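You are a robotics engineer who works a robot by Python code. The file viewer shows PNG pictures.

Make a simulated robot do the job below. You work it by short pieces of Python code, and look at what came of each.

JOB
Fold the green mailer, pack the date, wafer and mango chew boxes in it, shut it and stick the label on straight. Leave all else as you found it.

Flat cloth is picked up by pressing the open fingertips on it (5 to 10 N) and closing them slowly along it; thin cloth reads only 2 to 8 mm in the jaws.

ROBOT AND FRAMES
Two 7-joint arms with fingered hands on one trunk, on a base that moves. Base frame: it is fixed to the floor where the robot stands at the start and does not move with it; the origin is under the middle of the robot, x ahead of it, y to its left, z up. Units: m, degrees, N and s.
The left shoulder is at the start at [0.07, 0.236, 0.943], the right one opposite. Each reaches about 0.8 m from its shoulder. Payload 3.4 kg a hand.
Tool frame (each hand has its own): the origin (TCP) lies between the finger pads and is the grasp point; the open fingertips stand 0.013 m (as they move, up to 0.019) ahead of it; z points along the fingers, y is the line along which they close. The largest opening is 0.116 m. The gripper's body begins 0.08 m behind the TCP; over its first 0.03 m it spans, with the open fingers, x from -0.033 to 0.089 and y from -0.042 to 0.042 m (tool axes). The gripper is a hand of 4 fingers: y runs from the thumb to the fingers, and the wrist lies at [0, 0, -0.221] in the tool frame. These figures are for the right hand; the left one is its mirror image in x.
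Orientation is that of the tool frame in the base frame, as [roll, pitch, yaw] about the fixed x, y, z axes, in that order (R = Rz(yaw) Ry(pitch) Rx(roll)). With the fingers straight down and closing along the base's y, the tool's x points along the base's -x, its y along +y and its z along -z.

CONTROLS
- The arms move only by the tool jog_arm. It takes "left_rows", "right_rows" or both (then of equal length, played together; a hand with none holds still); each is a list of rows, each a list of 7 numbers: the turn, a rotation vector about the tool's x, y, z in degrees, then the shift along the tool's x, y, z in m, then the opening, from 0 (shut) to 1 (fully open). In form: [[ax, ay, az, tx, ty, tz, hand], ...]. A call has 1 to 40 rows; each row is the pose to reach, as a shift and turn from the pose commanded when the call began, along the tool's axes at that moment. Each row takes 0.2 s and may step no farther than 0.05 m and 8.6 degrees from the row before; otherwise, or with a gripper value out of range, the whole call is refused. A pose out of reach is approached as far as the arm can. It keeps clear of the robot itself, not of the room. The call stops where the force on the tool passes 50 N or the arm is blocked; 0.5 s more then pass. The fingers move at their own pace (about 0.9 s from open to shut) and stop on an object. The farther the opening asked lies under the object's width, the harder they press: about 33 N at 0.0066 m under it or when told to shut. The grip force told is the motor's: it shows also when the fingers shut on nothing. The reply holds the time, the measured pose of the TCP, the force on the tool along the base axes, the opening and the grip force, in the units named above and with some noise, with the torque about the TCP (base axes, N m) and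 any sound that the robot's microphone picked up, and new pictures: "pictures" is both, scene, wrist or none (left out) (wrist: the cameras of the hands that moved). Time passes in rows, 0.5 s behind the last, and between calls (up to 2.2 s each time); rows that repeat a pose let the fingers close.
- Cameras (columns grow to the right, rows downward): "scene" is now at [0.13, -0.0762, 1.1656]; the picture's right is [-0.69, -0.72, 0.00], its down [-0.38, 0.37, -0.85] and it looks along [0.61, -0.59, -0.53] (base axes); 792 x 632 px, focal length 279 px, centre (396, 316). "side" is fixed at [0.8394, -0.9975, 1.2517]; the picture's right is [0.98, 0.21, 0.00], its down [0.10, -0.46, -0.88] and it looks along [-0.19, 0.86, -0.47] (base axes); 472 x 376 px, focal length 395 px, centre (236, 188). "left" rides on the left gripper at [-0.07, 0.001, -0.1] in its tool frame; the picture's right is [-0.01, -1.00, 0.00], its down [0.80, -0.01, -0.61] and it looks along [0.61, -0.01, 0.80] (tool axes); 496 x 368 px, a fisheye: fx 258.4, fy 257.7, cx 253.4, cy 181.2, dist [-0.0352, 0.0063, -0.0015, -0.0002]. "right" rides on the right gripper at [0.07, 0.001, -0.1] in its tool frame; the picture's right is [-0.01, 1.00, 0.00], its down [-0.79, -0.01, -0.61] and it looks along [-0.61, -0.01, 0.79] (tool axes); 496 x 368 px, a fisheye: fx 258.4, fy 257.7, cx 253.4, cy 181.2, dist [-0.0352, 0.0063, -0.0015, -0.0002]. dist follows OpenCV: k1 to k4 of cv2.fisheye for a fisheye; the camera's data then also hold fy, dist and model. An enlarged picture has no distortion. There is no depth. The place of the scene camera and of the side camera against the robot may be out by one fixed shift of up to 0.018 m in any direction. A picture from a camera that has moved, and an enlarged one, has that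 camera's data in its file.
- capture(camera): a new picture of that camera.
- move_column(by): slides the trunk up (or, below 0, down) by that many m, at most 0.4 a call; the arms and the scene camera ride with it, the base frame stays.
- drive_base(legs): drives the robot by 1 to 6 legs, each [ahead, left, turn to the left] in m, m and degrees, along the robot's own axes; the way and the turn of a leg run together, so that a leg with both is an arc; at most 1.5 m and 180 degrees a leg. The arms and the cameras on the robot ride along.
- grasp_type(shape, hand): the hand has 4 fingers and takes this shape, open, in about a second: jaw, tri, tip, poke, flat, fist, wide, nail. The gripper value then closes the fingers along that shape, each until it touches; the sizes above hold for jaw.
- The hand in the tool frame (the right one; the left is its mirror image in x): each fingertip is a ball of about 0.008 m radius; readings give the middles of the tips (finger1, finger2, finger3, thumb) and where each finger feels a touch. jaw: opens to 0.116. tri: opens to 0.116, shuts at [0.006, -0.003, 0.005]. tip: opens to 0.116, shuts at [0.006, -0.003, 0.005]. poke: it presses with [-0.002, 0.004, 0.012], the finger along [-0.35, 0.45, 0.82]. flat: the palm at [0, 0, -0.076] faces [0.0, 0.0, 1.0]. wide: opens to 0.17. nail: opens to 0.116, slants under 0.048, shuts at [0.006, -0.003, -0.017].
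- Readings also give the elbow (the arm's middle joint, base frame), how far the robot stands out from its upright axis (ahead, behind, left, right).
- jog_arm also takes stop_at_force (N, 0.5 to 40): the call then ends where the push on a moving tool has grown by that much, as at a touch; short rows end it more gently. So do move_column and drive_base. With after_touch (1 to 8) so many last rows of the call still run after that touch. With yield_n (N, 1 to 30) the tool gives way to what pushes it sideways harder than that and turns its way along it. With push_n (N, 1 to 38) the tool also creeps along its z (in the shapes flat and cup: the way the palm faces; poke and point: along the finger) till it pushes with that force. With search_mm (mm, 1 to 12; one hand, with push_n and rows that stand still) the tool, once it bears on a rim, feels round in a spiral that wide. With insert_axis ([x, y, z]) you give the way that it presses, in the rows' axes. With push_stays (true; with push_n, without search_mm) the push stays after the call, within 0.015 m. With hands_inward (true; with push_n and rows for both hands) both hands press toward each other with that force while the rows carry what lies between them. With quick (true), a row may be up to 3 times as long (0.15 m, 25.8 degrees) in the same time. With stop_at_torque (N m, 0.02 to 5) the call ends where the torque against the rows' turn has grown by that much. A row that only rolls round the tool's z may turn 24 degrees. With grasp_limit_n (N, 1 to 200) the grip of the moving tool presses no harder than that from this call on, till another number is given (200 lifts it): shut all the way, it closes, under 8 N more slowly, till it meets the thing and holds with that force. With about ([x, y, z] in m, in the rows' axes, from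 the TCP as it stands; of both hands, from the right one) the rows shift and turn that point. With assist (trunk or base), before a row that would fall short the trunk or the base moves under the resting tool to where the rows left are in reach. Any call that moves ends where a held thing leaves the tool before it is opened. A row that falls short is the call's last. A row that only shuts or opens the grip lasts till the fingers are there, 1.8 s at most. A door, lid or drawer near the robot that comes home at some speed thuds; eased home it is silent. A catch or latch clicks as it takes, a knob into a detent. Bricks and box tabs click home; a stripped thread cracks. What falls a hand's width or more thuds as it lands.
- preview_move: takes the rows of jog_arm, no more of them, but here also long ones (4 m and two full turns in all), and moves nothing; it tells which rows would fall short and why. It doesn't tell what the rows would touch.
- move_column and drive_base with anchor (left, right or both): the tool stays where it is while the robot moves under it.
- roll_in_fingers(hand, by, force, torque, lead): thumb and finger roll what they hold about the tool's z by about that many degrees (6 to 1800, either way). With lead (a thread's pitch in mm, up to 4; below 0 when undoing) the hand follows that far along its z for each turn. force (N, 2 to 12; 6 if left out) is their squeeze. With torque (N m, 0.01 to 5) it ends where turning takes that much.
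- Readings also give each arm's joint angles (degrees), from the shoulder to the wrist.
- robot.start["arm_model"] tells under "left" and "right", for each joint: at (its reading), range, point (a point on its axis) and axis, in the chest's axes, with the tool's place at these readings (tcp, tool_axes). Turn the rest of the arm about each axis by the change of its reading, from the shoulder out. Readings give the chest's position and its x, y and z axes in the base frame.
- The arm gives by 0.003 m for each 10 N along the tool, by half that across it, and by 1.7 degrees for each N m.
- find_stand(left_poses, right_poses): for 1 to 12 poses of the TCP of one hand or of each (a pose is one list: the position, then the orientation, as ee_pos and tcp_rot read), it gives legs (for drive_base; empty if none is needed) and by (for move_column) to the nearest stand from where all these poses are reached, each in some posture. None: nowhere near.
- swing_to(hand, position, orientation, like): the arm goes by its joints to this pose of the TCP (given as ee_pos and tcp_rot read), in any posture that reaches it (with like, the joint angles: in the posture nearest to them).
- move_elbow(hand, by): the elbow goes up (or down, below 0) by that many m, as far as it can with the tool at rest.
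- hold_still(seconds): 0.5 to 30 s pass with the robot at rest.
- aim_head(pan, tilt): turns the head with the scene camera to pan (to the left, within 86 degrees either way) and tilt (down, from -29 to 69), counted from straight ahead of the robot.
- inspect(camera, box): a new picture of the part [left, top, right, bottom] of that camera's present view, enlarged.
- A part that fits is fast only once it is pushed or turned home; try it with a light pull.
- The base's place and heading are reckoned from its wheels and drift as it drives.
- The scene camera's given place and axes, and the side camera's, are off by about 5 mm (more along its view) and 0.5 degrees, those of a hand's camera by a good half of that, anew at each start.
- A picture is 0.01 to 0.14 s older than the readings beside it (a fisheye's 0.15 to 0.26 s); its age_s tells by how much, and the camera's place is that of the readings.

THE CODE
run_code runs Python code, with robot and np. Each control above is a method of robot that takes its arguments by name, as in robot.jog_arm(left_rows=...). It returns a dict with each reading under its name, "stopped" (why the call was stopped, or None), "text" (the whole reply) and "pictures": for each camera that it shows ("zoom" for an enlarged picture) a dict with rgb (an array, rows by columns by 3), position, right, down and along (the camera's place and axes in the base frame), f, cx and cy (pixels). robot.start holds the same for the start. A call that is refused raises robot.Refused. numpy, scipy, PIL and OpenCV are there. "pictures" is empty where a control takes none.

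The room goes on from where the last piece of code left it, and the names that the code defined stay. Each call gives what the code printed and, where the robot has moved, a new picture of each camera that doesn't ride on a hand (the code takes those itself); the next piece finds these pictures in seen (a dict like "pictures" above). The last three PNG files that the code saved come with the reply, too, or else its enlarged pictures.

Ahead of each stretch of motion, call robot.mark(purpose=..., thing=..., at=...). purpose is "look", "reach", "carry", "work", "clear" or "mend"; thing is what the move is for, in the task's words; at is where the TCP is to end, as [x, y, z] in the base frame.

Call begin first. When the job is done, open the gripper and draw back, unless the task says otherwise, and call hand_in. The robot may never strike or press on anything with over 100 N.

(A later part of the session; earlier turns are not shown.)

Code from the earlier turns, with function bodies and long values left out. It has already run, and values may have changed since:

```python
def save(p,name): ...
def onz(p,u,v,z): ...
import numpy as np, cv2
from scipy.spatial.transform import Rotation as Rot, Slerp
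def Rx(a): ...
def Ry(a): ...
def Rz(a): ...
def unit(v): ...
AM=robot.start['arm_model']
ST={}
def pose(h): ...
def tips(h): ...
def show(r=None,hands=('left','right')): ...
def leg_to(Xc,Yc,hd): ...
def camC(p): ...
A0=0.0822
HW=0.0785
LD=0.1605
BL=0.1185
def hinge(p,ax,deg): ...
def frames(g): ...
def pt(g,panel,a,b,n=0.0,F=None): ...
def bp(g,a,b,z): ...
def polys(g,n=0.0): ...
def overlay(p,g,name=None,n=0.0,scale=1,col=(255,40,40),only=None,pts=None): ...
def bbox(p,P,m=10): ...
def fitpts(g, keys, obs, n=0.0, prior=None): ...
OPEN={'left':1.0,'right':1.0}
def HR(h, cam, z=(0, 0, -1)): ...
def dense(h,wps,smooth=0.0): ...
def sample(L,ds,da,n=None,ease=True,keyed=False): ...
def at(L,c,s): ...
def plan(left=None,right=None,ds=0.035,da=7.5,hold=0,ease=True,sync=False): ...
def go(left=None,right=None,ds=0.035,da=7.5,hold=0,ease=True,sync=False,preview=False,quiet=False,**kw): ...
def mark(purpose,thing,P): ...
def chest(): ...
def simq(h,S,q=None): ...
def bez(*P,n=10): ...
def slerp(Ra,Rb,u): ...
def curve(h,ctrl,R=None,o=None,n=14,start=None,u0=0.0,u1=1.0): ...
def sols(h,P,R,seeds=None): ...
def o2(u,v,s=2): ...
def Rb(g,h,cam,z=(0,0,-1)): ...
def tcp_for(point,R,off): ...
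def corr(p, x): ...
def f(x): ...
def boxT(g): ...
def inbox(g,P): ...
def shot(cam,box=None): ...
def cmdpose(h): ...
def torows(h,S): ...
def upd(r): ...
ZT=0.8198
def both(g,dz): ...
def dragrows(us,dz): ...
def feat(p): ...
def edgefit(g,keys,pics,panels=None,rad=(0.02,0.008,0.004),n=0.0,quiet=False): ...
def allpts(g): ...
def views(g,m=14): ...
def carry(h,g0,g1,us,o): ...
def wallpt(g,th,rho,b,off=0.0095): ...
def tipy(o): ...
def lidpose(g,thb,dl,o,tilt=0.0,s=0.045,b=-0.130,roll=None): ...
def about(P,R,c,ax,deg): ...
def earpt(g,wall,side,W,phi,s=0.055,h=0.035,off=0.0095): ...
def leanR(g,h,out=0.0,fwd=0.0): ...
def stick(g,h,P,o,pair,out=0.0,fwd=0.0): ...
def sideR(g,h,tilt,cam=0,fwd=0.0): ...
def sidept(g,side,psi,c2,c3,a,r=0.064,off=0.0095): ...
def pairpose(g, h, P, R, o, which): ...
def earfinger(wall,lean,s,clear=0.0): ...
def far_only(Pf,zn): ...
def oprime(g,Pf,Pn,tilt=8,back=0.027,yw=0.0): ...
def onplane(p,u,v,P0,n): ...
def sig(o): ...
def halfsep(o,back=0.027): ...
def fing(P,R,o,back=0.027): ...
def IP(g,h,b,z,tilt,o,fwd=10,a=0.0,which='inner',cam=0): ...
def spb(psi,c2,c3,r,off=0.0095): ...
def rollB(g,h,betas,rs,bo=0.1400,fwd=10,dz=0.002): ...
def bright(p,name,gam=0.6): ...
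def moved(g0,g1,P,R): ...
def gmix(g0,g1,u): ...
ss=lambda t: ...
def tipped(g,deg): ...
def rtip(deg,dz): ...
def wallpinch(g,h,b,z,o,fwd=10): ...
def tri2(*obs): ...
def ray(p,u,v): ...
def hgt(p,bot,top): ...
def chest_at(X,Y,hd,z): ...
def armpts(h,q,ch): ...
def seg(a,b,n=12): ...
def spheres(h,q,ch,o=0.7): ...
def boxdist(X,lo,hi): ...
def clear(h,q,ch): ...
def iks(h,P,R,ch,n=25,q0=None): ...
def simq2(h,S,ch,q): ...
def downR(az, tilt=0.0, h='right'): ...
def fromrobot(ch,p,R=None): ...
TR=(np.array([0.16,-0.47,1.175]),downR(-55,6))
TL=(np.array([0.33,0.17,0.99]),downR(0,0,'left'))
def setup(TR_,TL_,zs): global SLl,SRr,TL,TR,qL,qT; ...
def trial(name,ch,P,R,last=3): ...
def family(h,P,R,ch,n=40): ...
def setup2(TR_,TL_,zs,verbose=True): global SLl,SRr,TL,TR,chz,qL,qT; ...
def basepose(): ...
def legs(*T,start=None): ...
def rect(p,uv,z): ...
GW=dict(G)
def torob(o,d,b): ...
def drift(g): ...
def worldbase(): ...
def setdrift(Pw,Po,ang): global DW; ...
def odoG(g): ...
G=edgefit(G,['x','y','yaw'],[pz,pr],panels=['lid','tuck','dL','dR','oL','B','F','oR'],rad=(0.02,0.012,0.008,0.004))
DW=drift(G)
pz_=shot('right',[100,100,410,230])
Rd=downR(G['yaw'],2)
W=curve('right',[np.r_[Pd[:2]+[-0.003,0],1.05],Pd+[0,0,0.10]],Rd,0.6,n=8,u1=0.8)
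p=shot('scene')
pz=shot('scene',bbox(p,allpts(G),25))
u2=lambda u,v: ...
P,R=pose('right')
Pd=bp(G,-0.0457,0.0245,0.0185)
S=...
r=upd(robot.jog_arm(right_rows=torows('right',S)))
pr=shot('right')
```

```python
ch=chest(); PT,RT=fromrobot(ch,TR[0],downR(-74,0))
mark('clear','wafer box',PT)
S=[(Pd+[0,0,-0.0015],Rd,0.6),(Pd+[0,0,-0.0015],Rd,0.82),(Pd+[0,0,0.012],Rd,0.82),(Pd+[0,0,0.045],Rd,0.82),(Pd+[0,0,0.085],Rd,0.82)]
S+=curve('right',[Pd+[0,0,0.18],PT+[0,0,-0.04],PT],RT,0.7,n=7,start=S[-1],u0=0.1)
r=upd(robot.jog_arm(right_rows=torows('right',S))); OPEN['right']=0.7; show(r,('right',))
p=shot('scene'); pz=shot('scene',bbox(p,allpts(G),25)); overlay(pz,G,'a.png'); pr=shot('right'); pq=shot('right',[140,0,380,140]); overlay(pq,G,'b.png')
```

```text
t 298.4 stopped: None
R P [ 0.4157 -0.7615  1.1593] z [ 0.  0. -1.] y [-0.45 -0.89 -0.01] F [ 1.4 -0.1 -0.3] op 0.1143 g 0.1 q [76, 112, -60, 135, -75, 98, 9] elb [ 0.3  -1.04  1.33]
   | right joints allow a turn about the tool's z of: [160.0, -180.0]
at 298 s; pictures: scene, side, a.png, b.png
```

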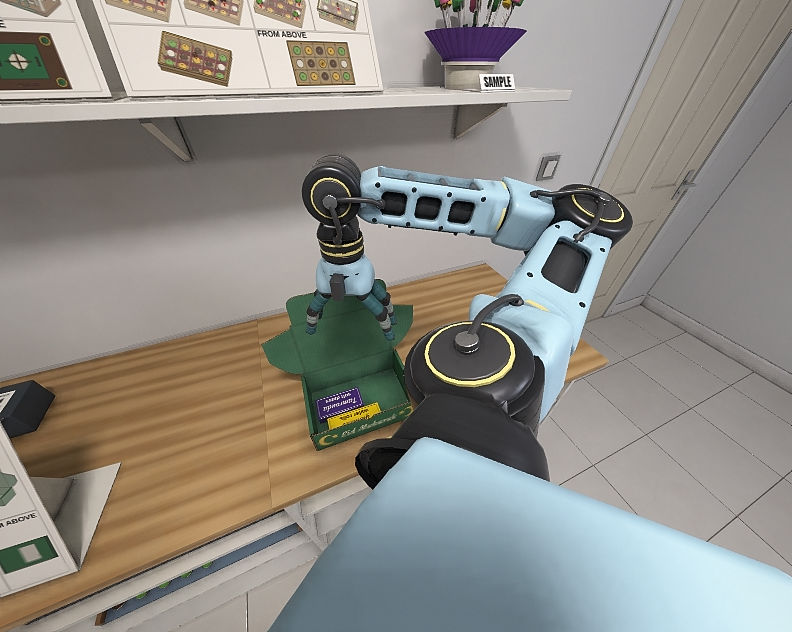

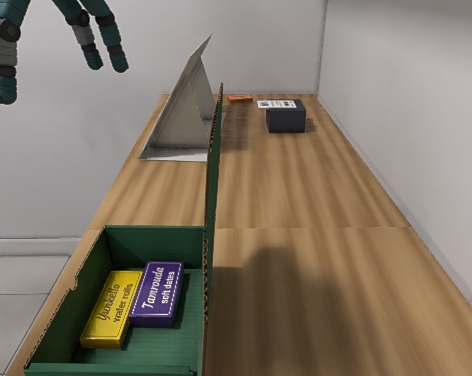

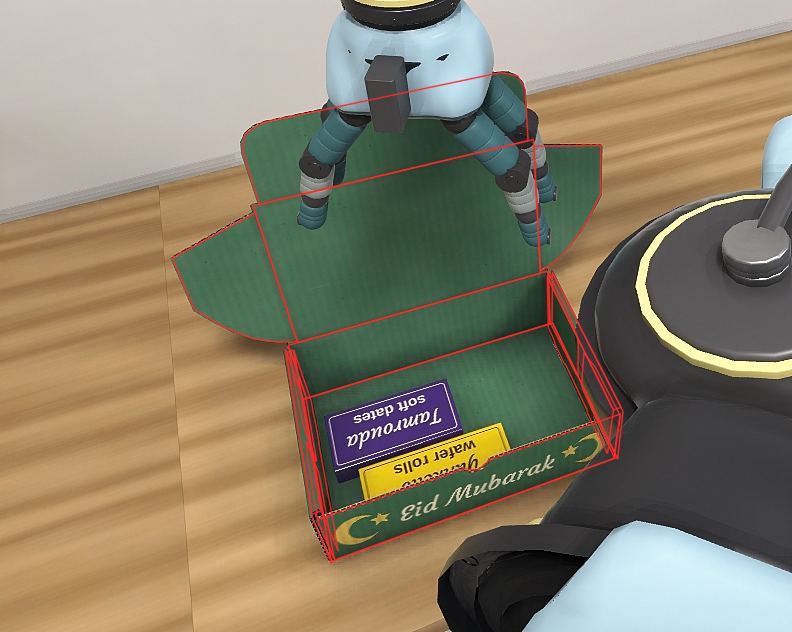

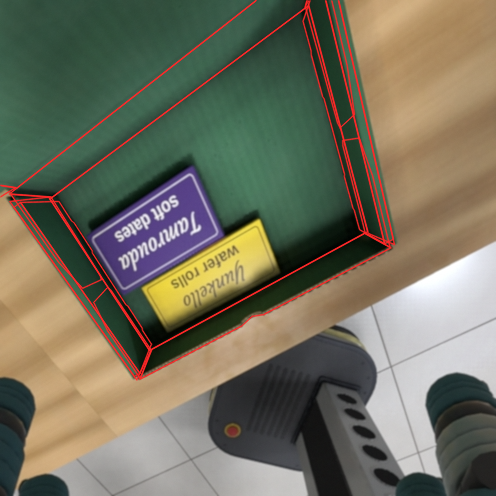

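```python
print('yellow',np.array([inbox(G,onz(pq,*u,ZT+0.02)).ravel() for u in[(142,288),(258,220),(280,270),(168,331)]]))
print('purple',np.array([inbox(G,onz(pq,*u,ZT+0.024)).ravel() for u in[(90,235),(194,167),(224,235),(123,294)]]))
print(worldbase())
mark('reach','mango chew box',[0.60,0.345,0.835])
r=upd(robot.grasp_type(shape='jaw',hand='right')); OPEN['right']=1.0
r=upd(robot.drive_base(legs=legs((-0.04,-0.50,89),(0.035,0.035,89),start=worldbase()))); show(r); print(basepose(),worldbase())
p=shot('scene'); pz=shot('scene',[280,280,430,460]); save(pz,'a.png')
```

```text
yellow [[-0.0212  0.0922  0.0187]
 [-0.0227 -0.0382  0.0187]
 [-0.0708 -0.0399  0.0187]
 [-0.0701  0.0923  0.0187]]
purple [[ 0.0398  0.1075  0.0227]
 [ 0.038  -0.0054  0.0227]
 [-0.0184 -0.0047  0.0227]
 [-0.0166  0.1116  0.0227]]
[-0.0699 -0.6955 45.2186]
t 305.1 stopped: None
L P [-0.4196  0.2787  1.0056] z [ 0. -0. -1.] y [-0.68 -0.73  0.  ] F [ 0.2  0.1 -0.2] op 0.0462 g 0.1 q [82, 117, -99, 137, -100, 76, -24] elb [-0.49 -0.01  1.31]
R P [0.3929 0.3299 1.1582] z [-0.  0. -1.] y [ 0.31 -0.95 -0.  ] F [ 0.3 -0.4 -0.4] op 0.116 g 0.1 q [76, 112, -60, 134, -74, 98, 9] elb [0.5  0.05 1.33]
[ 0.0033  0.0353 91.85  ] [ 0.0267  0.0335 89.7186]
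at 305 s; pictures: scene, side, a.png
```

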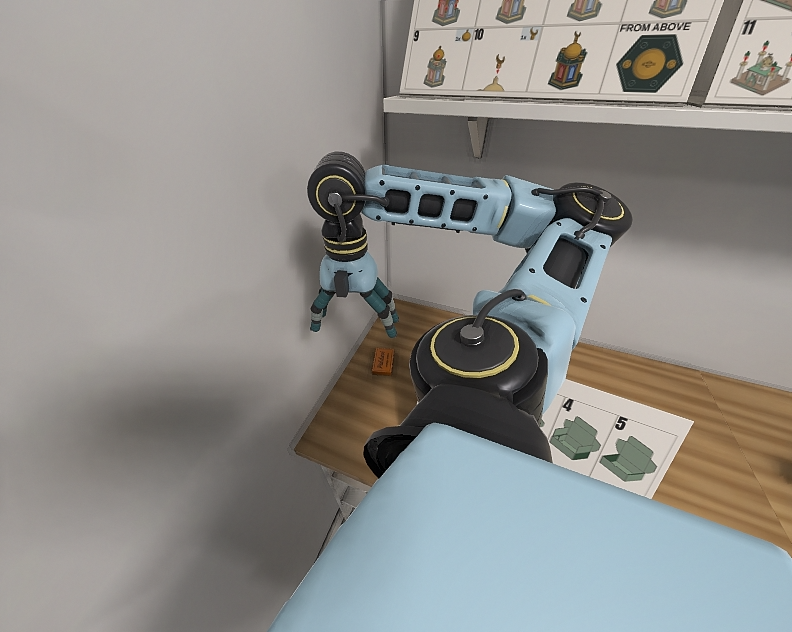

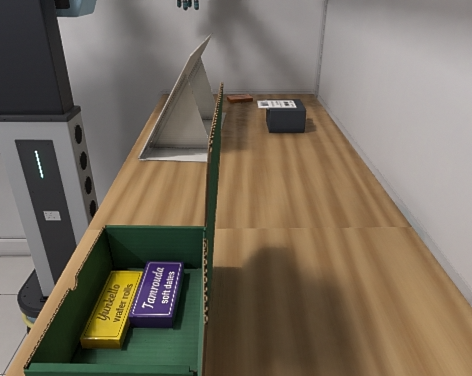

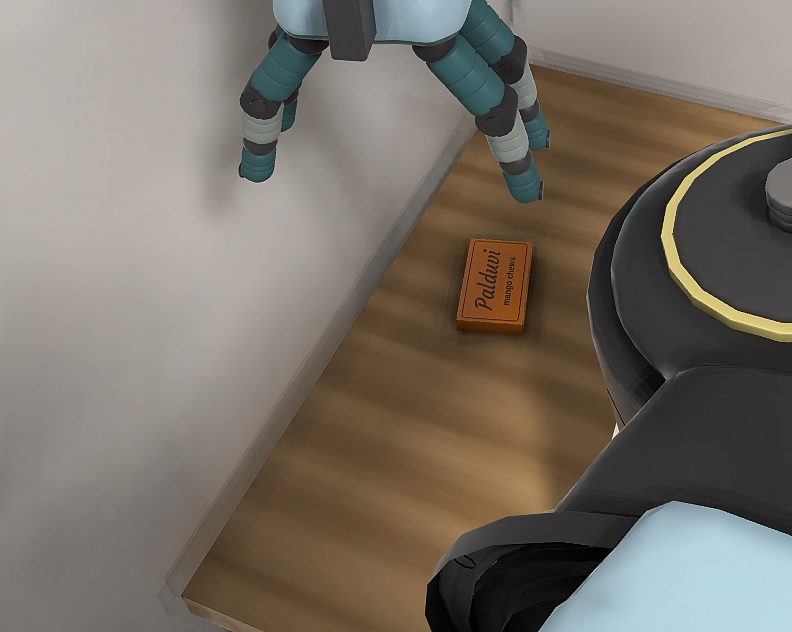

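```python
cO,azO=rect(pz,[(470,238),(533,241),(524,322),(457,319)],ZT+0.0145)
print(onz(p,290,449,ZT),onz(p,693,421,1.082))
setdrift([0.614,0.349],cO,azO-15.0); print(worldbase())
def chW():
    c,Rc=chest(); return DW[:3,:3]@c+DW[:3,3],DW[:3,:3]@Rc
Ro=downR(azO,3); dO=Rz(azO)@np.array([1.,0,0]); Po=np.r_[(cO-dO*0.02)[:2],ZT+0.0152]; Pa=Po-Ro[:,2]*0.10
P0,R0=pose('right')
W=curve('right',[np.r_[Po[:2]+[-0.04,-0.005],1.15],Pa-Ro[:,2]*0.1,Pa],Ro,0.72,n=10,u1=0.7)
W2=W+[(Po-Ro[:,2]*d,Ro,0.7) for d in(0.06,0.03,0)]
for (q,e,a),w in list(zip(simq2('right',W2,chest(),ST['right_joint angles']),W2))[::2]: print(np.round(q).astype(int),round(e,4),w[0],clear('right',q,chW()))
```

```text
centre [0.5793 0.3691 0.8343] len 0.0891 az 19.4 wid 0.0559 az -69.5
[0.257  0.4596 0.8198] [ 0.4814 -0.2194  1.082 ]
[ 0.0142  0.0602 87.4705]
[ 75 113 -63 128 -77  97   1] 0.0 [0.4283 0.3374 1.1527] {'card': 0.172, 'disp': 0.402, 'wall': 0.075, 'top': 0.397, 'lid': 0.575}
[ 73 114 -68 120 -82  91  -9] 0.0 [0.4833 0.3484 1.1252] {'card': 0.145, 'disp': 0.394, 'wall': 0.069, 'top': 0.369, 'lid': 0.575}
[ 70 113 -75 113 -86  83 -16] 0.0 [0.5201 0.355  1.0809] {'card': 0.117, 'disp': 0.351, 'wall': 0.066, 'top': 0.325, 'lid': 0.581}
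[ 67 110 -82 108 -90  73 -18] 0.0 [0.5423 0.3585 1.0256] {'card': 0.095, 'disp': 0.307, 'wall': 0.065, 'top': 0.27, 'lid': 0.591}
[ 64 105 -89 102 -92  63 -19] 0.0 [0.5531 0.3602 0.9652] {'card': 0.086, 'disp': 0.267, 'wall': 0.064, 'top': 0.209, 'lid': 0.608}
[ 59  97 -96  94 -92  52 -19] 0.0 [0.5574 0.3614 0.8949] {'card': 0.063, 'disp': 0.232, 'wall': 0.063, 'top': 0.139, 'lid': 0.634}
[  55   88 -101   84  -90   43  -20] 0.0 [0.5604 0.3625 0.835 ] {'card': 0.035, 'disp': 0.215, 'wall': 0.062, 'top': 0.079, 'lid': 0.661}
at 305 s; pictures: none, as the robot has not moved
```

```python
Ro=downR(azO,1); Pa=Po-Ro[:,2]*0.09
W=curve('right',[np.r_[Po[:2]+[-0.04,-0.005],1.15],Pa-Ro[:,2]*0.1,Pa],Ro,0.72,n=10,u1=0.7)
mark('reach','mango chew box',Po)
r=go(right=W,ds=0.04); print(clear('right',ST['right_joint angles'],chW()))
pr=shot('right'); pq=shot('right',bbox(pr,np.array([[cO[0]+0.065*i,cO[1]+0.06*j,ZT] for i in(-1,1) for j in(-1,1)]),2)); save(pq,'a.png'); save(pr,'b.png')
```

```text
t 307.5 stopped: None
R P [0.5602 0.361  0.9259] z [ 0.01  0.01 -1.  ] y [ 0.33 -0.94 -0.  ] F [-0.8  0.4  0.4] op 0.0834 g 0.0 q [61, 100, -93, 96, -88, 57, -22] elb [0.51 0.1  1.31]
   | right joints allow a turn about the tool's z of: [190.0, -150.0]
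{'card': 0.087, 'disp': 0.246, 'wall': 0.062, 'top': 0.173, 'lid': 0.625}
at 307 s; pictures: scene, side, a.png, b.png
```

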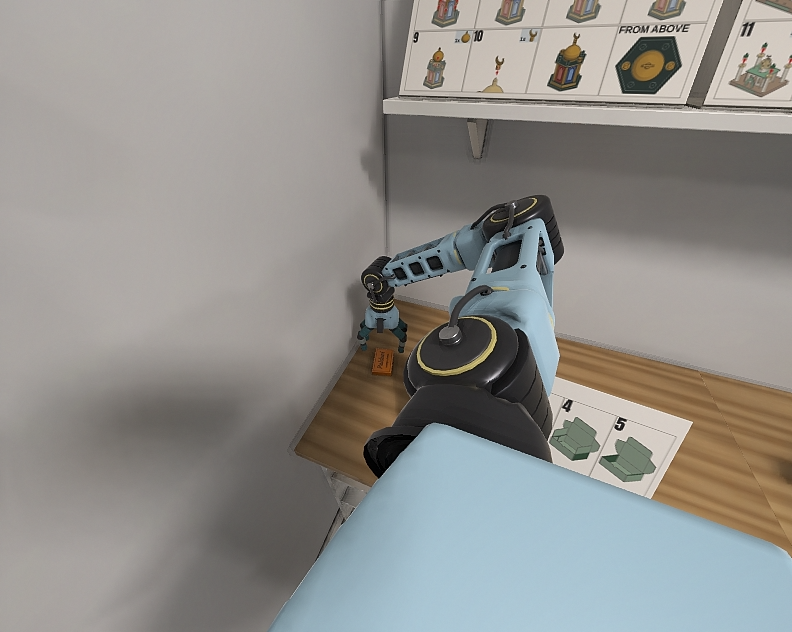

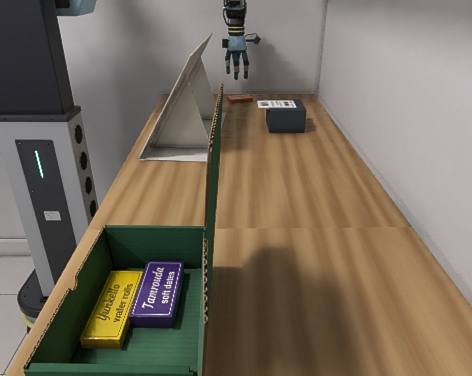

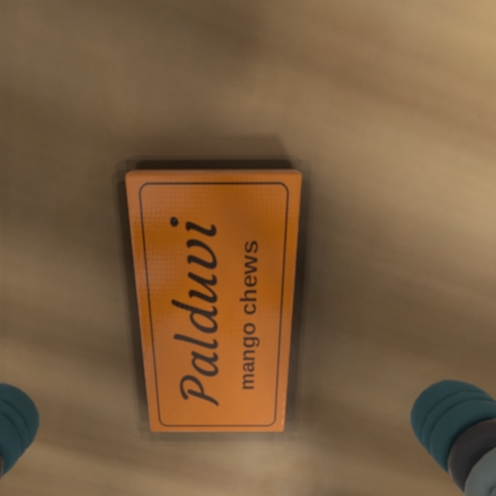

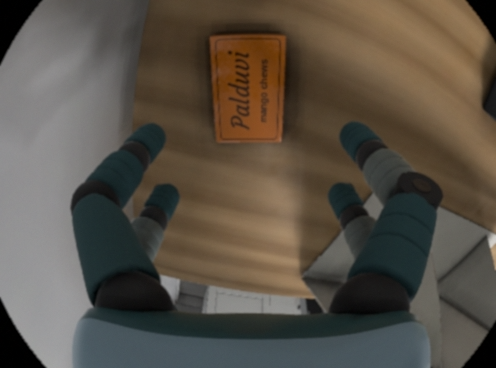

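```python
cO,azO=rect(pq,[(125,174),(302,174),(284,432),(150,432)],ZT+0.0145)
Ro=downR(azO,2); dO=Rz(azO)@np.array([1.,0,0]); Po=np.r_[(cO-dO*0.019)[:2],ZT+0.015]
mark('reach','mango chew box',Po)
S=plan(right=[(Po-Ro[:,2]*0.05,Ro,0.70),(Po-Ro[:,2]*0.01,Ro,0.67),(Po,Ro,0.65)],ds=0.022)['right']+[(Po,Ro,0.3),(Po,Ro,0.3)]
r=upd(robot.jog_arm(right_rows=torows('right',S),grasp_limit_n=14)); OPEN['right']=0.3; show(r,('right',))
print(ST['right_fingertips'],clear('right',ST['right_joint angles'],chW()))
pr=shot('right'); save(pr,'a.png')
```

```text
centre [0.5711 0.3722 0.8343] len 0.0901 az 18.7 wid 0.0554 az -71.3
t 310.1 stopped: None
R P [0.553  0.3672 0.8349] z [ 0.03  0.01 -1.  ] y [ 0.32 -0.95 -0.  ] F [-0.3  0.2 -0.3] op 0.0488 g 14.2 q [53, 88, -99, 85, -90, 44, -19] elb [0.51 0.15 1.27]
   | left_mean force: [0.12, -0.17, -0.17]
   | right_mean force: [0.39, -0.14, -0.1]
   | right_touch: [[0.0189, 0.0288, 0.0051], [-0.0198, 0.0282, 0.0055], [-0.0192, -0.0276, 0.0049], [0.0185, -0.0268, 0.0046]]
   | right joints allow a turn about the tool's z of: [190.0, -150.0]
[[0.0196, 0.0333, 0.0054], [-0.0197, 0.0334, 0.0051], [-0.019, -0.0334, 0.0047], [0.0184, -0.0321, 0.0043]] {'card': 0.037, 'disp': 0.22, 'wall': 0.058, 'top': 0.082, 'lid': 0.663}
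at 310 s; pictures: scene, side, a.png
```

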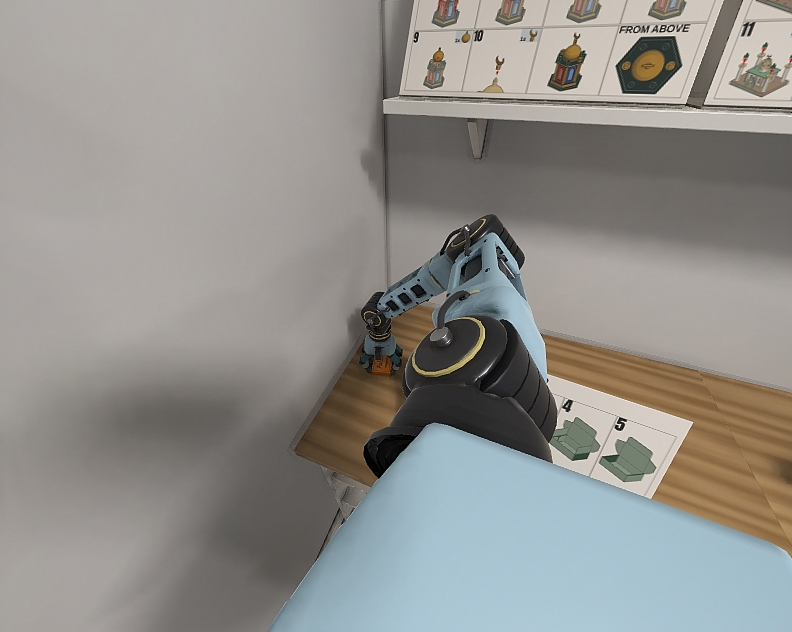

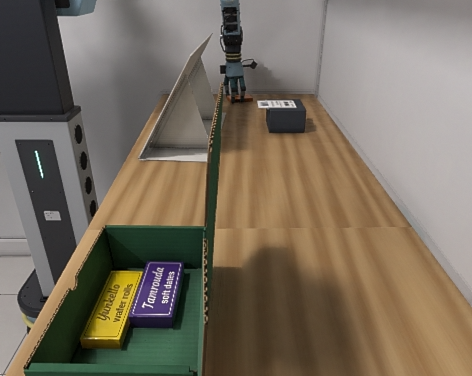

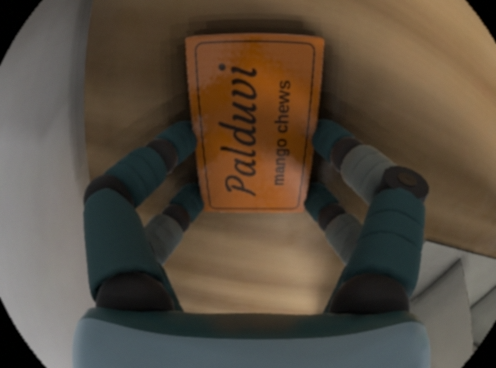

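```python
S0=A0+HW; T0=S0+LD
def pframe(g,panel,a,b):
    P=pt(g,panel,a,b); ea=unit(pt(g,panel,a+0.01,b)-P); eb=unit(pt(g,panel,a,b+0.01)-P); return P,ea,eb,np.cross(ea,eb)
rad_=np.radians
def flappose(g,h,ang,lam,o,lead=0.0,kap=30,s=0.09,d=0.038,back=0.0):
    sd,sg=('L',1) if h=='left' else('R',-1)
    P,_,_,_=pframe(dict(g,**{'d'+sd:ang}),'d'+sd,S0+s,sg*(BL+d))
    _,es,eb,en=pframe(dict(g,**{'d'+sd:ang+lead}),'d'+sd,S0+s,sg*(BL+d)); ed=sg*eb; eo=-en
    u=np.cos(rad_(kap))*es+np.sin(rad_(kap))*ed; cam=-np.sin(rad_(kap))*es+np.cos(rad_(kap))*ed
    R=HR(h,cam,-(np.cos(rad_(lam))*u+np.sin(rad_(lam))*eo))
    return (tcp_for(P+u*back,R,[0,0,0.003]),R,o)
def tuckpose(g,ang,o,lead=0.0,kap=25,r=0.040,b=-0.085,back=0.0,camdown=True,lam=0):
    P,_,_,_=pframe(dict(g,tuck=ang),'tuck',T0+r,b); _,er,eb,en=pframe(dict(g,tuck=ang+lead),'tuck',T0+r,b)
    u=-np.cos(rad_(kap))*eb+np.sin(rad_(kap))*er; cam=np.sin(rad_(kap))*eb+np.cos(rad_(kap))*er
    R=HR('right',-cam if camdown else cam,-(np.cos(rad_(lam))*u+np.sin(rad_(lam))*en))
    return (tcp_for(P+u*back,R,[0,0,0.003]),R,o)
def vpose(g,phi,fold,r=0.05,su=0.02,b=0.0,camleft=True,offu=0.0095,offl=0.0095):
    g2=dict(g,lid=phi+90-g['B'],tuck=fold)
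    U=pt(g2,'lid',T0-su,b,-offu); Lw=pt(g2,'tuck',T0+r,b,-offl); y=unit(U-Lw); eb=Rz(g['yaw'])@[0,1,0]; z=np.cross(eb,y)
    if z[2]>0: z=-z
    R=HR('right',eb if camleft else -eb,z); o=(np.linalg.norm(U-Lw)/2-0.008)/0.058
    return (tcp_for((U+Lw)/2,R,[0,0,0.005]),R,o)
def lidat(g,phi): return dict(g,lid=phi+90-g['B'])
gw=dict(GW,F=87,dR=0,dL=0,tuck=0)
def chain(h,W,ch,q,label):
    D=[W[0]]
    for a,b in zip(W,W[1:]):
        n=int(max(np.linalg.norm(a[0]-b[0])/0.03,np.degrees(np.linalg.norm(Rot.from_matrix(a[1].T@b[1]).as_rotvec()))/10))+1
        D+=[(a[0]+(b[0]-a[0])*(i+1)/n,slerp(a[1],b[1],(i+1)/n),b[2],i==n-1) for i in range(n)]
    Q=simq2(h,D,ch,q); k=0
    print(label,'max err',round(max(e for q,e,a in Q),4),round(max(a for q,e,a in Q),1))
    for (q,e,a),d in zip(Q,D):
        if len(d)==3 or d[3]: print('   ',np.round(q).astype(int),round(e,4),d[0].round(3),'elb',armpts(h,q,ch)[2][3].round(2))
    return Q[-1][0]
for zs in(1.30,):
    ch=chest_at(0.03,-0.78,-2,zs); Pt,Rt=fromrobot(ch,TR[0],downR(-20,4)); Pl_,Rl_=fromrobot(ch,*TL)
    pl_o=(bp(gw,0.007,-0.063,0.02),downR(-2,7),0.3)
    for cd in(True,False):
        W=[(Pt,Rt,0.3),pl_o,(pl_o[0]+[0,0,0.12],pl_o[1],0.5),tuckpose(gw,0,0.5,back=0.06,camdown=cd),tuckpose(gw,0,0,camdown=cd),tuckpose(gw,50,0,12,camdown=cd),tuckpose(gw,100,0,14,camdown=cd),tuckpose(gw,60,0.4,0,back=0.06,camdown=cd),flappose(gw,'right',0,-5,0.4,back=0.06),flappose(gw,'right',0,-5,0),flappose(gw,'right',50,12,0,8),flappose(gw,'right',98,28,0,8),flappose(lidat(gw,48),'right',96,28,0,8),flappose(lidat(gw,48),'right',90,20,0.3,0,back=0.08),vpose(gw,48,58,camleft=False),vpose(gw,64,101,camleft=False),vpose(gw,70,97,camleft=False)]
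        chain('right',W,ch,ST['right_joint angles'],'right camdown %s'%cd)
    W=[(Pl_,Rl_,0.4),flappose(gw,'left',0,-5,0.4,back=0.06),flappose(gw,'left',0,-5,0),flappose(gw,'left',50,12,0,8),flappose(gw,'left',98,28,0,8),flappose(lidat(gw,48),'left',96,28,0,8),flappose(lidat(gw,48),'left',90,20,0.3,0,back=0.08),(bp(gw,0.134,0.07,0.068),Rz(-2)@Rx(-22)@HR('left',90),0.5)]
    chain('left',W,ch,ST['left_joint angles'],'left')
```

```text
right camdown True max err 0.0044 3.3
    [ 74 116 -59 137 -76  93 -46] 0.0 [ 0.296 -1.19   1.16 ] elb [-0.01 -1.27  1.34]
    [  53   23  -88   88 -131   75  -20] 0.0 [ 0.462 -0.844  0.841] elb [ 0.3  -1.1   1.14]
    [  62   27  -80  103 -122   90  -16] 0.0 [ 0.462 -0.844  0.961] elb [ 0.31 -1.12  1.18]
    [ 50  41 -40  75 -62  81  22] 0.0 [ 0.56  -0.927  1.123] elb [ 0.27 -1.19  1.18]
    [ 48  36 -43  77 -65  74  24] 0.0 [ 0.56  -0.872  1.098] elb [ 0.27 -1.17  1.16]
    [ 17  44 -28 107 -73  43 -30] 0.0 [ 0.527 -0.871  1.086] elb [ 0.17 -1.2   1.11]
    [   1   21  -11   95  -61   54 -111] 0.0 [ 0.516 -0.871  1.054] elb [ 0.12 -1.11  1.04]
    [  7  53 -17 111 -64  46 -34] 0.0 [ 0.5   -0.924  1.096] elb [ 0.13 -1.23  1.13]
    [ 52  43 -46  85 -93  87  33] 0.0 [ 0.551 -0.972  1.042] elb [ 0.27 -1.19  1.18]
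    [ 48  39 -49  84 -97  80  33] 0.0 [ 0.547 -0.941  0.99 ] elb [ 0.27 -1.18  1.16]
    [  37   46  -46  106 -113   72   99] 0.0 [ 0.518 -0.927  0.993] elb [ 0.22 -1.2   1.15]
    [  25   40  -43  120 -143   72  153] 0.0 [ 0.51  -0.897  0.994] elb [ 0.2  -1.18  1.11]
    [ -31   17  -22  110 -142  -10   71] 0.0 [ 0.446 -0.896  0.931] elb [-0.02 -1.08  1.06]
    [ -50   15  -18  124 -150   -7   60] 0.0 [ 0.368 -0.897  0.948] elb [-0.1  -1.07  1.11]
    [  48    9  -61  101 -129  113   73] 0.0 [ 0.412 -0.78   1.005] elb [ 0.3  -1.04  1.13]
    [  70    9 -116  118 -162   98  120] 0.0 [ 0.398 -0.779  0.949] elb [ 0.34 -1.04  1.2 ]
    [  73    4 -124  116 -162   98  128] 0.0 [ 0.392 -0.779  0.935] elb [ 0.35 -1.02  1.21]
right camdown False max err 0.1866 70.4
    [ 74 116 -59 137 -76  93 -46] 0.0 [ 0.296 -1.19   1.16 ] elb [-0.01 -1.27  1.34]
    [  53   23  -88   88 -131   75  -20] 0.0 [ 0.462 -0.844  0.841] elb [ 0.3  -1.1   1.14]
    [  62   27  -80  103 -122   90  -16] 0.0 [ 0.462 -0.844  0.961] elb [ 0.31 -1.12  1.18]
    [  54   44  -48   75  -56   77 -160] 0.0 [ 0.56  -0.927  1.123] elb [ 0.27 -1.2   1.19]
    [  52   39  -51   77  -59   71 -158] 0.0 [ 0.56  -0.872  1.098] elb [ 0.28 -1.18  1.18]
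    [  94   58 -124  107 -147  -24 -107] 0.0 [ 0.527 -0.871  1.086] elb [ 0.25 -1.24  1.3 ]
    [  48   55  -87   95 -150  -41 -170] 0.0 [ 0.516 -0.871  1.054] elb [ 0.22 -1.23  1.18]
    [ 100   70 -130  111 -162  -29  -94] 0.0 [ 0.5   -0.924  1.096] elb [ 0.2  -1.27  1.3 ]
    [  79   12 -145    4 -162 -101 -170] 0.054 [ 0.551 -0.972  1.042] elb [ 0.35 -1.07  1.23]
    [  74    8 -145    4 -162  -94 -170] 0.0528 [ 0.547 -0.941  0.99 ] elb [ 0.34 -1.05  1.2 ]
    [  70    9 -145    4 -162  -88 -151] 0.0895 [ 0.518 -0.927  0.993] elb [ 0.34 -1.05  1.19]
    [  70    6 -145    4 -162  -80 -114] 0.1234 [ 0.51  -0.897  0.994] elb [ 0.34 -1.04  1.18]
    [  43   12  -95    4 -162  -79 -170] 0.143 [ 0.446 -0.896  0.931] elb [ 0.27 -1.05  1.1 ]
    [  42   15 -103    4 -162  -88 -170] 0.1817 [ 0.368 -0.897  0.948] elb [ 0.27 -1.07  1.09]
    [ 152  -21 -145  121 -162  -15 -157] 0.0485 [ 0.412 -0.78   1.005] elb [ 0.23 -0.91  1.51]
    [ 123  -21 -145  132 -150   60 -170] 0.0283 [ 0.398 -0.779  0.949] elb [ 0.32 -0.91  1.42]
    [ 117  -21 -145  130 -149   67 -170] 0.0319 [ 0.392 -0.779  0.935] elb [ 0.33 -0.91  1.39]
left max err 0.0015 1.1
    [  81  117 -101  136 -101   74  -25] 0.0 [ 0.295 -0.369  1.   ] elb [ 0.01 -0.29  1.31]
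    [ 84  53 -93  84 -65  68  26] 0.0 [ 0.564 -0.599  1.042] elb [ 0.3  -0.35  1.28]
    [ 79  49 -95  83 -68  60  27] 0.0 [ 0.558 -0.628  0.99 ] elb [ 0.31 -0.36  1.26]
    [  84   58 -103  106  -89   45  101] 0.0 [ 0.528 -0.641  0.993] elb [ 0.28 -0.33  1.28]
    [  60   58  -82  121 -132   53  170] 0.0 [ 0.518 -0.67   0.994] elb [ 0.26 -0.33  1.22]
    [ -32   19  -18  111 -156  -10   87] 0.0 [ 0.454 -0.667  0.931] elb [-0.01 -0.46  1.06]
    [ -51   18  -14  125 -162   -7   77] 0.0 [ 0.376 -0.66   0.948] elb [-0.08 -0.46  1.11]
    [  48   15  -49   55 -117   77   24] 0.0 [ 0.593 -0.717  0.889] elb [ 0.32 -0.5   1.14]
at 310 s; pictures: none, as the robot has not moved
```

```python
def flappose(g,h,ang,lam,o,lead=0.0,kap=33,s=0.09,d=0.038,back=0.0):
    sd,sg=('L',1) if h=='left' else('R',-1)
    P,_,_,_=pframe(dict(g,**{'d'+sd:ang}),'d'+sd,S0+s,sg*(BL+d))
    _,es,eb,en=pframe(dict(g,**{'d'+sd:ang+lead}),'d'+sd,S0+s,sg*(BL+d)); ed=sg*eb; eo=-en
    u=np.cos(rad_(kap))*es+np.sin(rad_(kap))*ed; cam=np.sin(rad_(kap))*es-np.cos(rad_(kap))*ed
    R=HR(h,cam,-(np.cos(rad_(lam))*u+np.sin(rad_(lam))*eo))
    return (tcp_for(P+u*back,R,[0,0,0.003]),R,o)
for X0,Y0,zs in((0.03,-0.78,1.30),(0.0,-0.76,1.22)):
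    print('=====',X0,Y0,zs)
    ch=chest_at(X0,Y0,-2,zs); Pt,Rt=fromrobot(ch,TR[0],downR(-20,4)); Pl_,Rl_=fromrobot(ch,*TL)
    pl_o=(bp(gw,0.007,-0.063,0.02),downR(-2,7),0.3)
    W=[(Pt,Rt,0.3),pl_o,(pl_o[0]+[0,0,0.12],pl_o[1],0.5),tuckpose(gw,0,0.5,back=0.06),tuckpose(gw,0,0),tuckpose(gw,50,0,12),tuckpose(gw,100,0,14),tuckpose(gw,70,0.4,20,back=0.06),flappose(gw,'right',0,-5,0.4,back=0.06),flappose(gw,'right',0,-5,0),flappose(gw,'right',50,12,0,8),flappose(gw,'right',98,28,0,8),flappose(lidat(gw,24),'right',96,28,0,8),flappose(lidat(gw,48),'right',96,28,0,8),flappose(lidat(gw,48),'right',90,20,0.3,0,back=0.08),vpose(gw,48,58,b=-0.03),vpose(gw,64,101,b=-0.03),vpose(gw,70,97,b=-0.03)]
    chain('right',W,ch,ST['right_joint angles'],'right')
    W=[(Pl_,Rl_,0.4),flappose(gw,'left',0,-5,0.4,back=0.06),flappose(gw,'left',0,-5,0),flappose(gw,'left',50,12,0,8),flappose(gw,'left',98,28,0,8),flappose(lidat(gw,24),'left',96,28,0,8),flappose(lidat(gw,48),'left',96,28,0,8),flappose(lidat(gw,48),'left',90,20,0.3,0,back=0.08),(bp(gw,0.116,0.05,0.058),Rz(-2)@Rx(-20)@HR('left',0),0.6)]
    chain('left',W,ch,ST['left_joint angles'],'left')
```

```text
===== 0.03 -0.78 1.3
right max err 0.0045 3.4
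    [ 74 116 -59 137 -76  93 -46] 0.0 [ 0.296 -1.19   1.16 ] elb [-0.01 -1.27  1.34]
    [  53   23  -88   88 -131   75  -20] 0.0 [ 0.462 -0.844  0.841] elb [ 0.3  -1.1   1.14]
    [  62   27  -80  103 -122   90  -16] 0.0 [ 0.462 -0.844  0.961] elb [ 0.31 -1.12  1.18]
    [ 50  41 -40  75 -62  81  22] 0.0 [ 0.56  -0.927  1.123] elb [ 0.27 -1.19  1.18]
    [ 48  36 -43  77 -65  74  24] 0.0 [ 0.56  -0.872  1.098] elb [ 0.27 -1.17  1.16]
    [ 17  44 -28 107 -73  43 -30] 0.0 [ 0.527 -0.871  1.086] elb [ 0.17 -1.2   1.11]
    [   1   21  -11   95  -61   54 -111] 0.0 [ 0.516 -0.871  1.054] elb [ 0.12 -1.11  1.04]
    [ -5  38  -8 108 -60  48 -77] 0.0 [ 0.492 -0.924  1.077] elb [ 0.09 -1.18  1.08]
    [  46   39  -36   84  -97   90 -149] 0.0 [ 0.551 -0.974  1.04 ] elb [ 0.26 -1.18  1.16]
    [  42   36  -39   83 -101   84 -149] 0.0 [ 0.547 -0.942  0.99 ] elb [ 0.26 -1.17  1.14]
    [  27   41  -34  108 -119   75  -85] 0.0 [ 0.518 -0.927  0.993] elb [ 0.21 -1.19  1.12]
    [  15   31  -32  121 -151   76  -37] 0.0 [ 0.51  -0.897  0.994] elb [ 0.17 -1.15  1.07]
    [ -32  -15   -6  127 -158   41 -110] 0.0 [ 0.467 -0.896  0.966] elb [-0.02 -0.94  1.06]
    [ -30   17  -23  108 -146  -15 -107] 0.0 [ 0.446 -0.896  0.931] elb [-0.02 -1.08  1.06]
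    [ -48   17  -20  121 -152  -13 -117] 0.0 [ 0.367 -0.897  0.944] elb [-0.09 -1.08  1.1 ]
    [  47   15  -60  106 -127  113 -108] 0.0 [ 0.411 -0.81   1.005] elb [ 0.3  -1.07  1.13]
    [  74   14 -121  123 -162   97  -56] 0.0 [ 0.397 -0.809  0.949] elb [ 0.35 -1.07  1.21]
    [  77    7 -128  121 -162   97  -48] 0.0 [ 0.391 -0.809  0.935] elb [ 0.35 -1.04  1.22]
left max err 0.0035 2.7
    [  81  117 -101  136 -101   74  -25] 0.0 [ 0.295 -0.369  1.   ] elb [ 0.01 -0.29  1.31]
    [  82   54  -91   83  -63   67 -157] 0.0 [ 0.564 -0.596  1.04 ] elb [ 0.29 -0.35  1.27]
    [  77   50  -93   82  -66   60 -156] 0.0 [ 0.558 -0.628  0.99 ] elb [ 0.31 -0.36  1.25]
    [  82   60 -102  108  -92   42  -79] 0.0 [ 0.528 -0.641  0.993] elb [ 0.27 -0.33  1.27]
    [  71   59  -95  122 -137   49   -2] 0.0 [ 0.518 -0.67   0.994] elb [ 0.27 -0.33  1.24]
    [ -31   -3   -6  128 -157   39  -99] 0.0 [ 0.476 -0.668  0.966] elb [-0.01 -0.56  1.05]
    [ -31   20  -20  108 -151  -15  -98] 0.0 [ 0.454 -0.667  0.931] elb [-0.   -0.46  1.06]
    [ -50   20  -16  122 -157  -13 -108] 0.0 [ 0.375 -0.66   0.944] elb [-0.07 -0.45  1.11]
    [  39    6  -32   60 -138   84  -67] 0.0 [ 0.574 -0.736  0.879] elb [ 0.3  -0.54  1.1 ]
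===== 0.0 -0.76 1.22
right max err 0.0217 3.2
    [ 83 106 -49 129 -69 111 -42] 0.0 [ 0.266 -1.17   1.16 ] elb [-0.   -1.26  1.25]
    [  61   27  -83   94 -123   82  -23] 0.0 [ 0.462 -0.844  0.841] elb [ 0.28 -1.1   1.1 ]
    [  71   29  -75  102 -112   96  -21] 0.0 [ 0.462 -0.844  0.961] elb [ 0.3  -1.11  1.14]
    [ 64  38 -41  65 -60  89  26] 0.0 [ 0.56  -0.927  1.123] elb [ 0.27 -1.16  1.14]
    [ 61  34 -43  69 -63  82  28] 0.0 [ 0.56  -0.872  1.098] elb [ 0.27 -1.14  1.12]
    [ 30  47 -27 105 -72  48 -20] 0.0 [ 0.527 -0.871  1.086] elb [ 0.17 -1.19  1.06]
    [  9  26 -10 100 -63  52 -96] 0.0 [ 0.516 -0.871  1.054] elb [ 0.12 -1.12  0.98]
    [  5  44  -6 110 -60  49 -63] 0.0 [ 0.492 -0.924  1.077] elb [ 0.1  -1.19  1.03]
    [  60   37  -37   74  -93   99 -149] 0.0 [ 0.551 -0.974  1.04 ] elb [ 0.26 -1.16  1.13]
    [  54   35  -39   77  -96   92 -148] 0.0 [ 0.547 -0.942  0.99 ] elb [ 0.26 -1.15  1.1 ]
    [  41   43  -35  104 -109   83  -84] 0.0 [ 0.518 -0.927  0.993] elb [ 0.21 -1.18  1.08]
    [  32   38  -34  120 -137   82  -32] 0.0 [ 0.51  -0.897  0.994] elb [ 0.19 -1.16  1.04]
    [ -21  -21   -2  135 -162   60 -108] 0.0016 [ 0.467 -0.896  0.966] elb [-0.   -0.9   0.97]
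    [ -31   11  -13  123 -135    5 -119] 0.0 [ 0.446 -0.896  0.931] elb [-0.06 -1.04  0.98]
    [ -51   12  -12  137 -143    5 -126] 0.0 [ 0.367 -0.897  0.944] elb [-0.13 -1.04  1.03]
    [  65   19  -62  104 -109  113 -105] 0.0 [ 0.411 -0.81   1.005] elb [ 0.3  -1.07  1.12]
    [  68   27  -99  132 -162  102  -78] 0.0 [ 0.397 -0.809  0.949] elb [ 0.29 -1.1   1.12]
    [  76   23 -111  132 -162  100  -66] 0.0 [ 0.391 -0.809  0.935] elb [ 0.31 -1.09  1.15]
left max err 0.0061 4.3
    [ 87 121 -88 139 -89  89 -27] 0.0 [ 0.265 -0.349  1.   ] elb [-0.03 -0.27  1.23]
    [  86   47  -83   75  -65   78 -152] 0.0 [ 0.564 -0.596  1.04 ] elb [ 0.29 -0.35  1.21]
    [  81   45  -85   77  -67   71 -150] 0.0 [ 0.558 -0.628  0.99 ] elb [ 0.29 -0.36  1.19]
    [ 86  56 -92 104 -86  54 -78] 0.0 [ 0.528 -0.641  0.993] elb [ 0.26 -0.32  1.21]
    [  83   54  -91  120 -122   56   -7] 0.0 [ 0.518 -0.67   0.994] elb [ 0.27 -0.33  1.2 ]
    [ -22  -21   -3  135 -162   58 -108] 0.0032 [ 0.476 -0.668  0.966] elb [ 0.01 -0.62  0.97]
    [ -31    9  -14  122 -140    5 -117] 0.0 [ 0.454 -0.667  0.931] elb [-0.04 -0.49  0.97]
    [ -50   10  -14  137 -148    6 -124] 0.0 [ 0.375 -0.66   0.944] elb [-0.11 -0.48  1.02]
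    [  59   12  -56   57 -113   81  -57] 0.0 [ 0.574 -0.736  0.879] elb [ 0.32 -0.5   1.09]
at 310 s; pictures: none, as the robot has not moved
```

```python
def densify(W):
    D=[W[0]+(True,)]
    for a,b in zip(W,W[1:]):
        n=int(max(np.linalg.norm(a[0]-b[0])/0.04,np.degrees(np.linalg.norm(Rot.from_matrix(a[1].T@b[1]).as_rotvec()))/14))+1
        D+=[(a[0]+(b[0]-a[0])*(i+1)/n,slerp(a[1],b[1],(i+1)/n),b[2],i==n-1) for i in range(n)]
    return D
def score(h,W,ch,q):
    D=densify(W); Q=simq2(h,D,ch,q); q=np.array([x[0] for x in Q]); lo,hi=np.array(AM[h]['range']).T
    return max(x[1] for x in Q),np.abs(np.diff(q[:,:6],axis=0)).sum(),np.minimum(q-lo,hi-q).min(0),np.abs(np.diff(q,axis=0)).max(),q
def lidseq(kap,lam,bv=-0.02):
    F=lambda h,g,*a,**k:flappose(g,h,*a,kap=kap,**k)
    pl_o=(bp(gw,0.007,-0.063,0.02),downR(-2,7),0.3)
    Wr=[pl_o,(pl_o[0]+[0,0,0.12],pl_o[1],0.5),tuckpose(gw,0,0.5,back=0.06),tuckpose(gw,0,0),tuckpose(gw,50,0,12),tuckpose(gw,100,0,14),tuckpose(gw,70,0.4,20,back=0.06),F('right',gw,0,-5,0.4,back=0.06),F('right',gw,0,-5,0),F('right',gw,50,15,0,8),F('right',gw,98,lam,0,8),F('right',lidat(gw,24),96,lam,0,8),F('right',lidat(gw,48),96,lam,0,8),F('right',lidat(gw,48),90,lam,0.3,0,back=0.07),vpose(gw,48,58,b=bv),vpose(gw,64,101,b=bv),vpose(gw,70,97,b=bv)]
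    Wl=[F('left',gw,0,-5,0.4,back=0.06),F('left',gw,0,-5,0),F('left',gw,50,15,0,8),F('left',gw,98,lam,0,8),F('left',lidat(gw,24),96,lam,0,8),F('left',lidat(gw,48),96,lam,0,8),F('left',lidat(gw,48),90,lam,0.3,0,back=0.07),(bp(gw,0.114,0.075,0.055),Rz(-2)@Rx(-40)@HR('left',0),0.1)]
    return Wr,Wl
for X0,zs in((-0.05,1.14),(-0.05,1.2),(-0.01,1.12),(-0.01,1.17)):
  for kap,lam in((12,35),(20,35)):
    ch=chest_at(X0,-0.78,-2,zs); Wr,Wl=lidseq(kap,lam)
    a=score('right',Wr,ch,[60,27,-80,95,-120,80,-20]); b=score('left',Wl,ch,[86,47,-83,75,-65,78,-152])
    print(X0,zs,kap,lam,'R',round(a[0],4),int(a[1]),a[2].astype(int),int(a[3]),'L',round(b[0],4),int(b[1]),b[2].astype(int),int(b[3]))
```

```text
-0.05 1.14 12 35 R 0.0093 1738 [70 33 55  2  2  2 20] 20 L 0.0077 909 [67 38 50  2  2 17 17] 68
-0.05 1.14 20 35 R 0.0095 1758 [55 33 55  2  2  2 20] 27 L 0.0079 966 [48 36 50  2  2 19 15] 48
-0.05 1.2 12 35 R 0.0 1693 [59 33 49  5  2  3 21] 20 L 0.0 913 [58 32 49  5  2 23 18] 52
-0.05 1.2 20 35 R 0.0 1704 [47 32 49  6  2  2 20] 26 L 0.0 942 [44 31 49  6  2 26 16] 61
-0.01 1.12 12 35 R 0.0352 1789 [60 38 48  2  2  2 30] 27 L 0.0314 956 [58 48 50  2  2 16 27] 88
-0.01 1.12 20 35 R 0.0355 1791 [49 37 51  2  2  3 30] 41 L 0.0318 1015 [33 44 51  2  2 19 25] 63
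-0.01 1.17 12 35 R 0.0233 1756 [51 38 47  2  2  5 31] 29 L 0.0206 942 [42 44 50  2  2 21 27] 61
-0.01 1.17 20 35 R 0.019 1755 [40 37 49  2  2  3 29] 34 L 0.0159 949 [32 42 51  2  2 24 25] 77
at 310 s; pictures: none, as the robot has not moved
```

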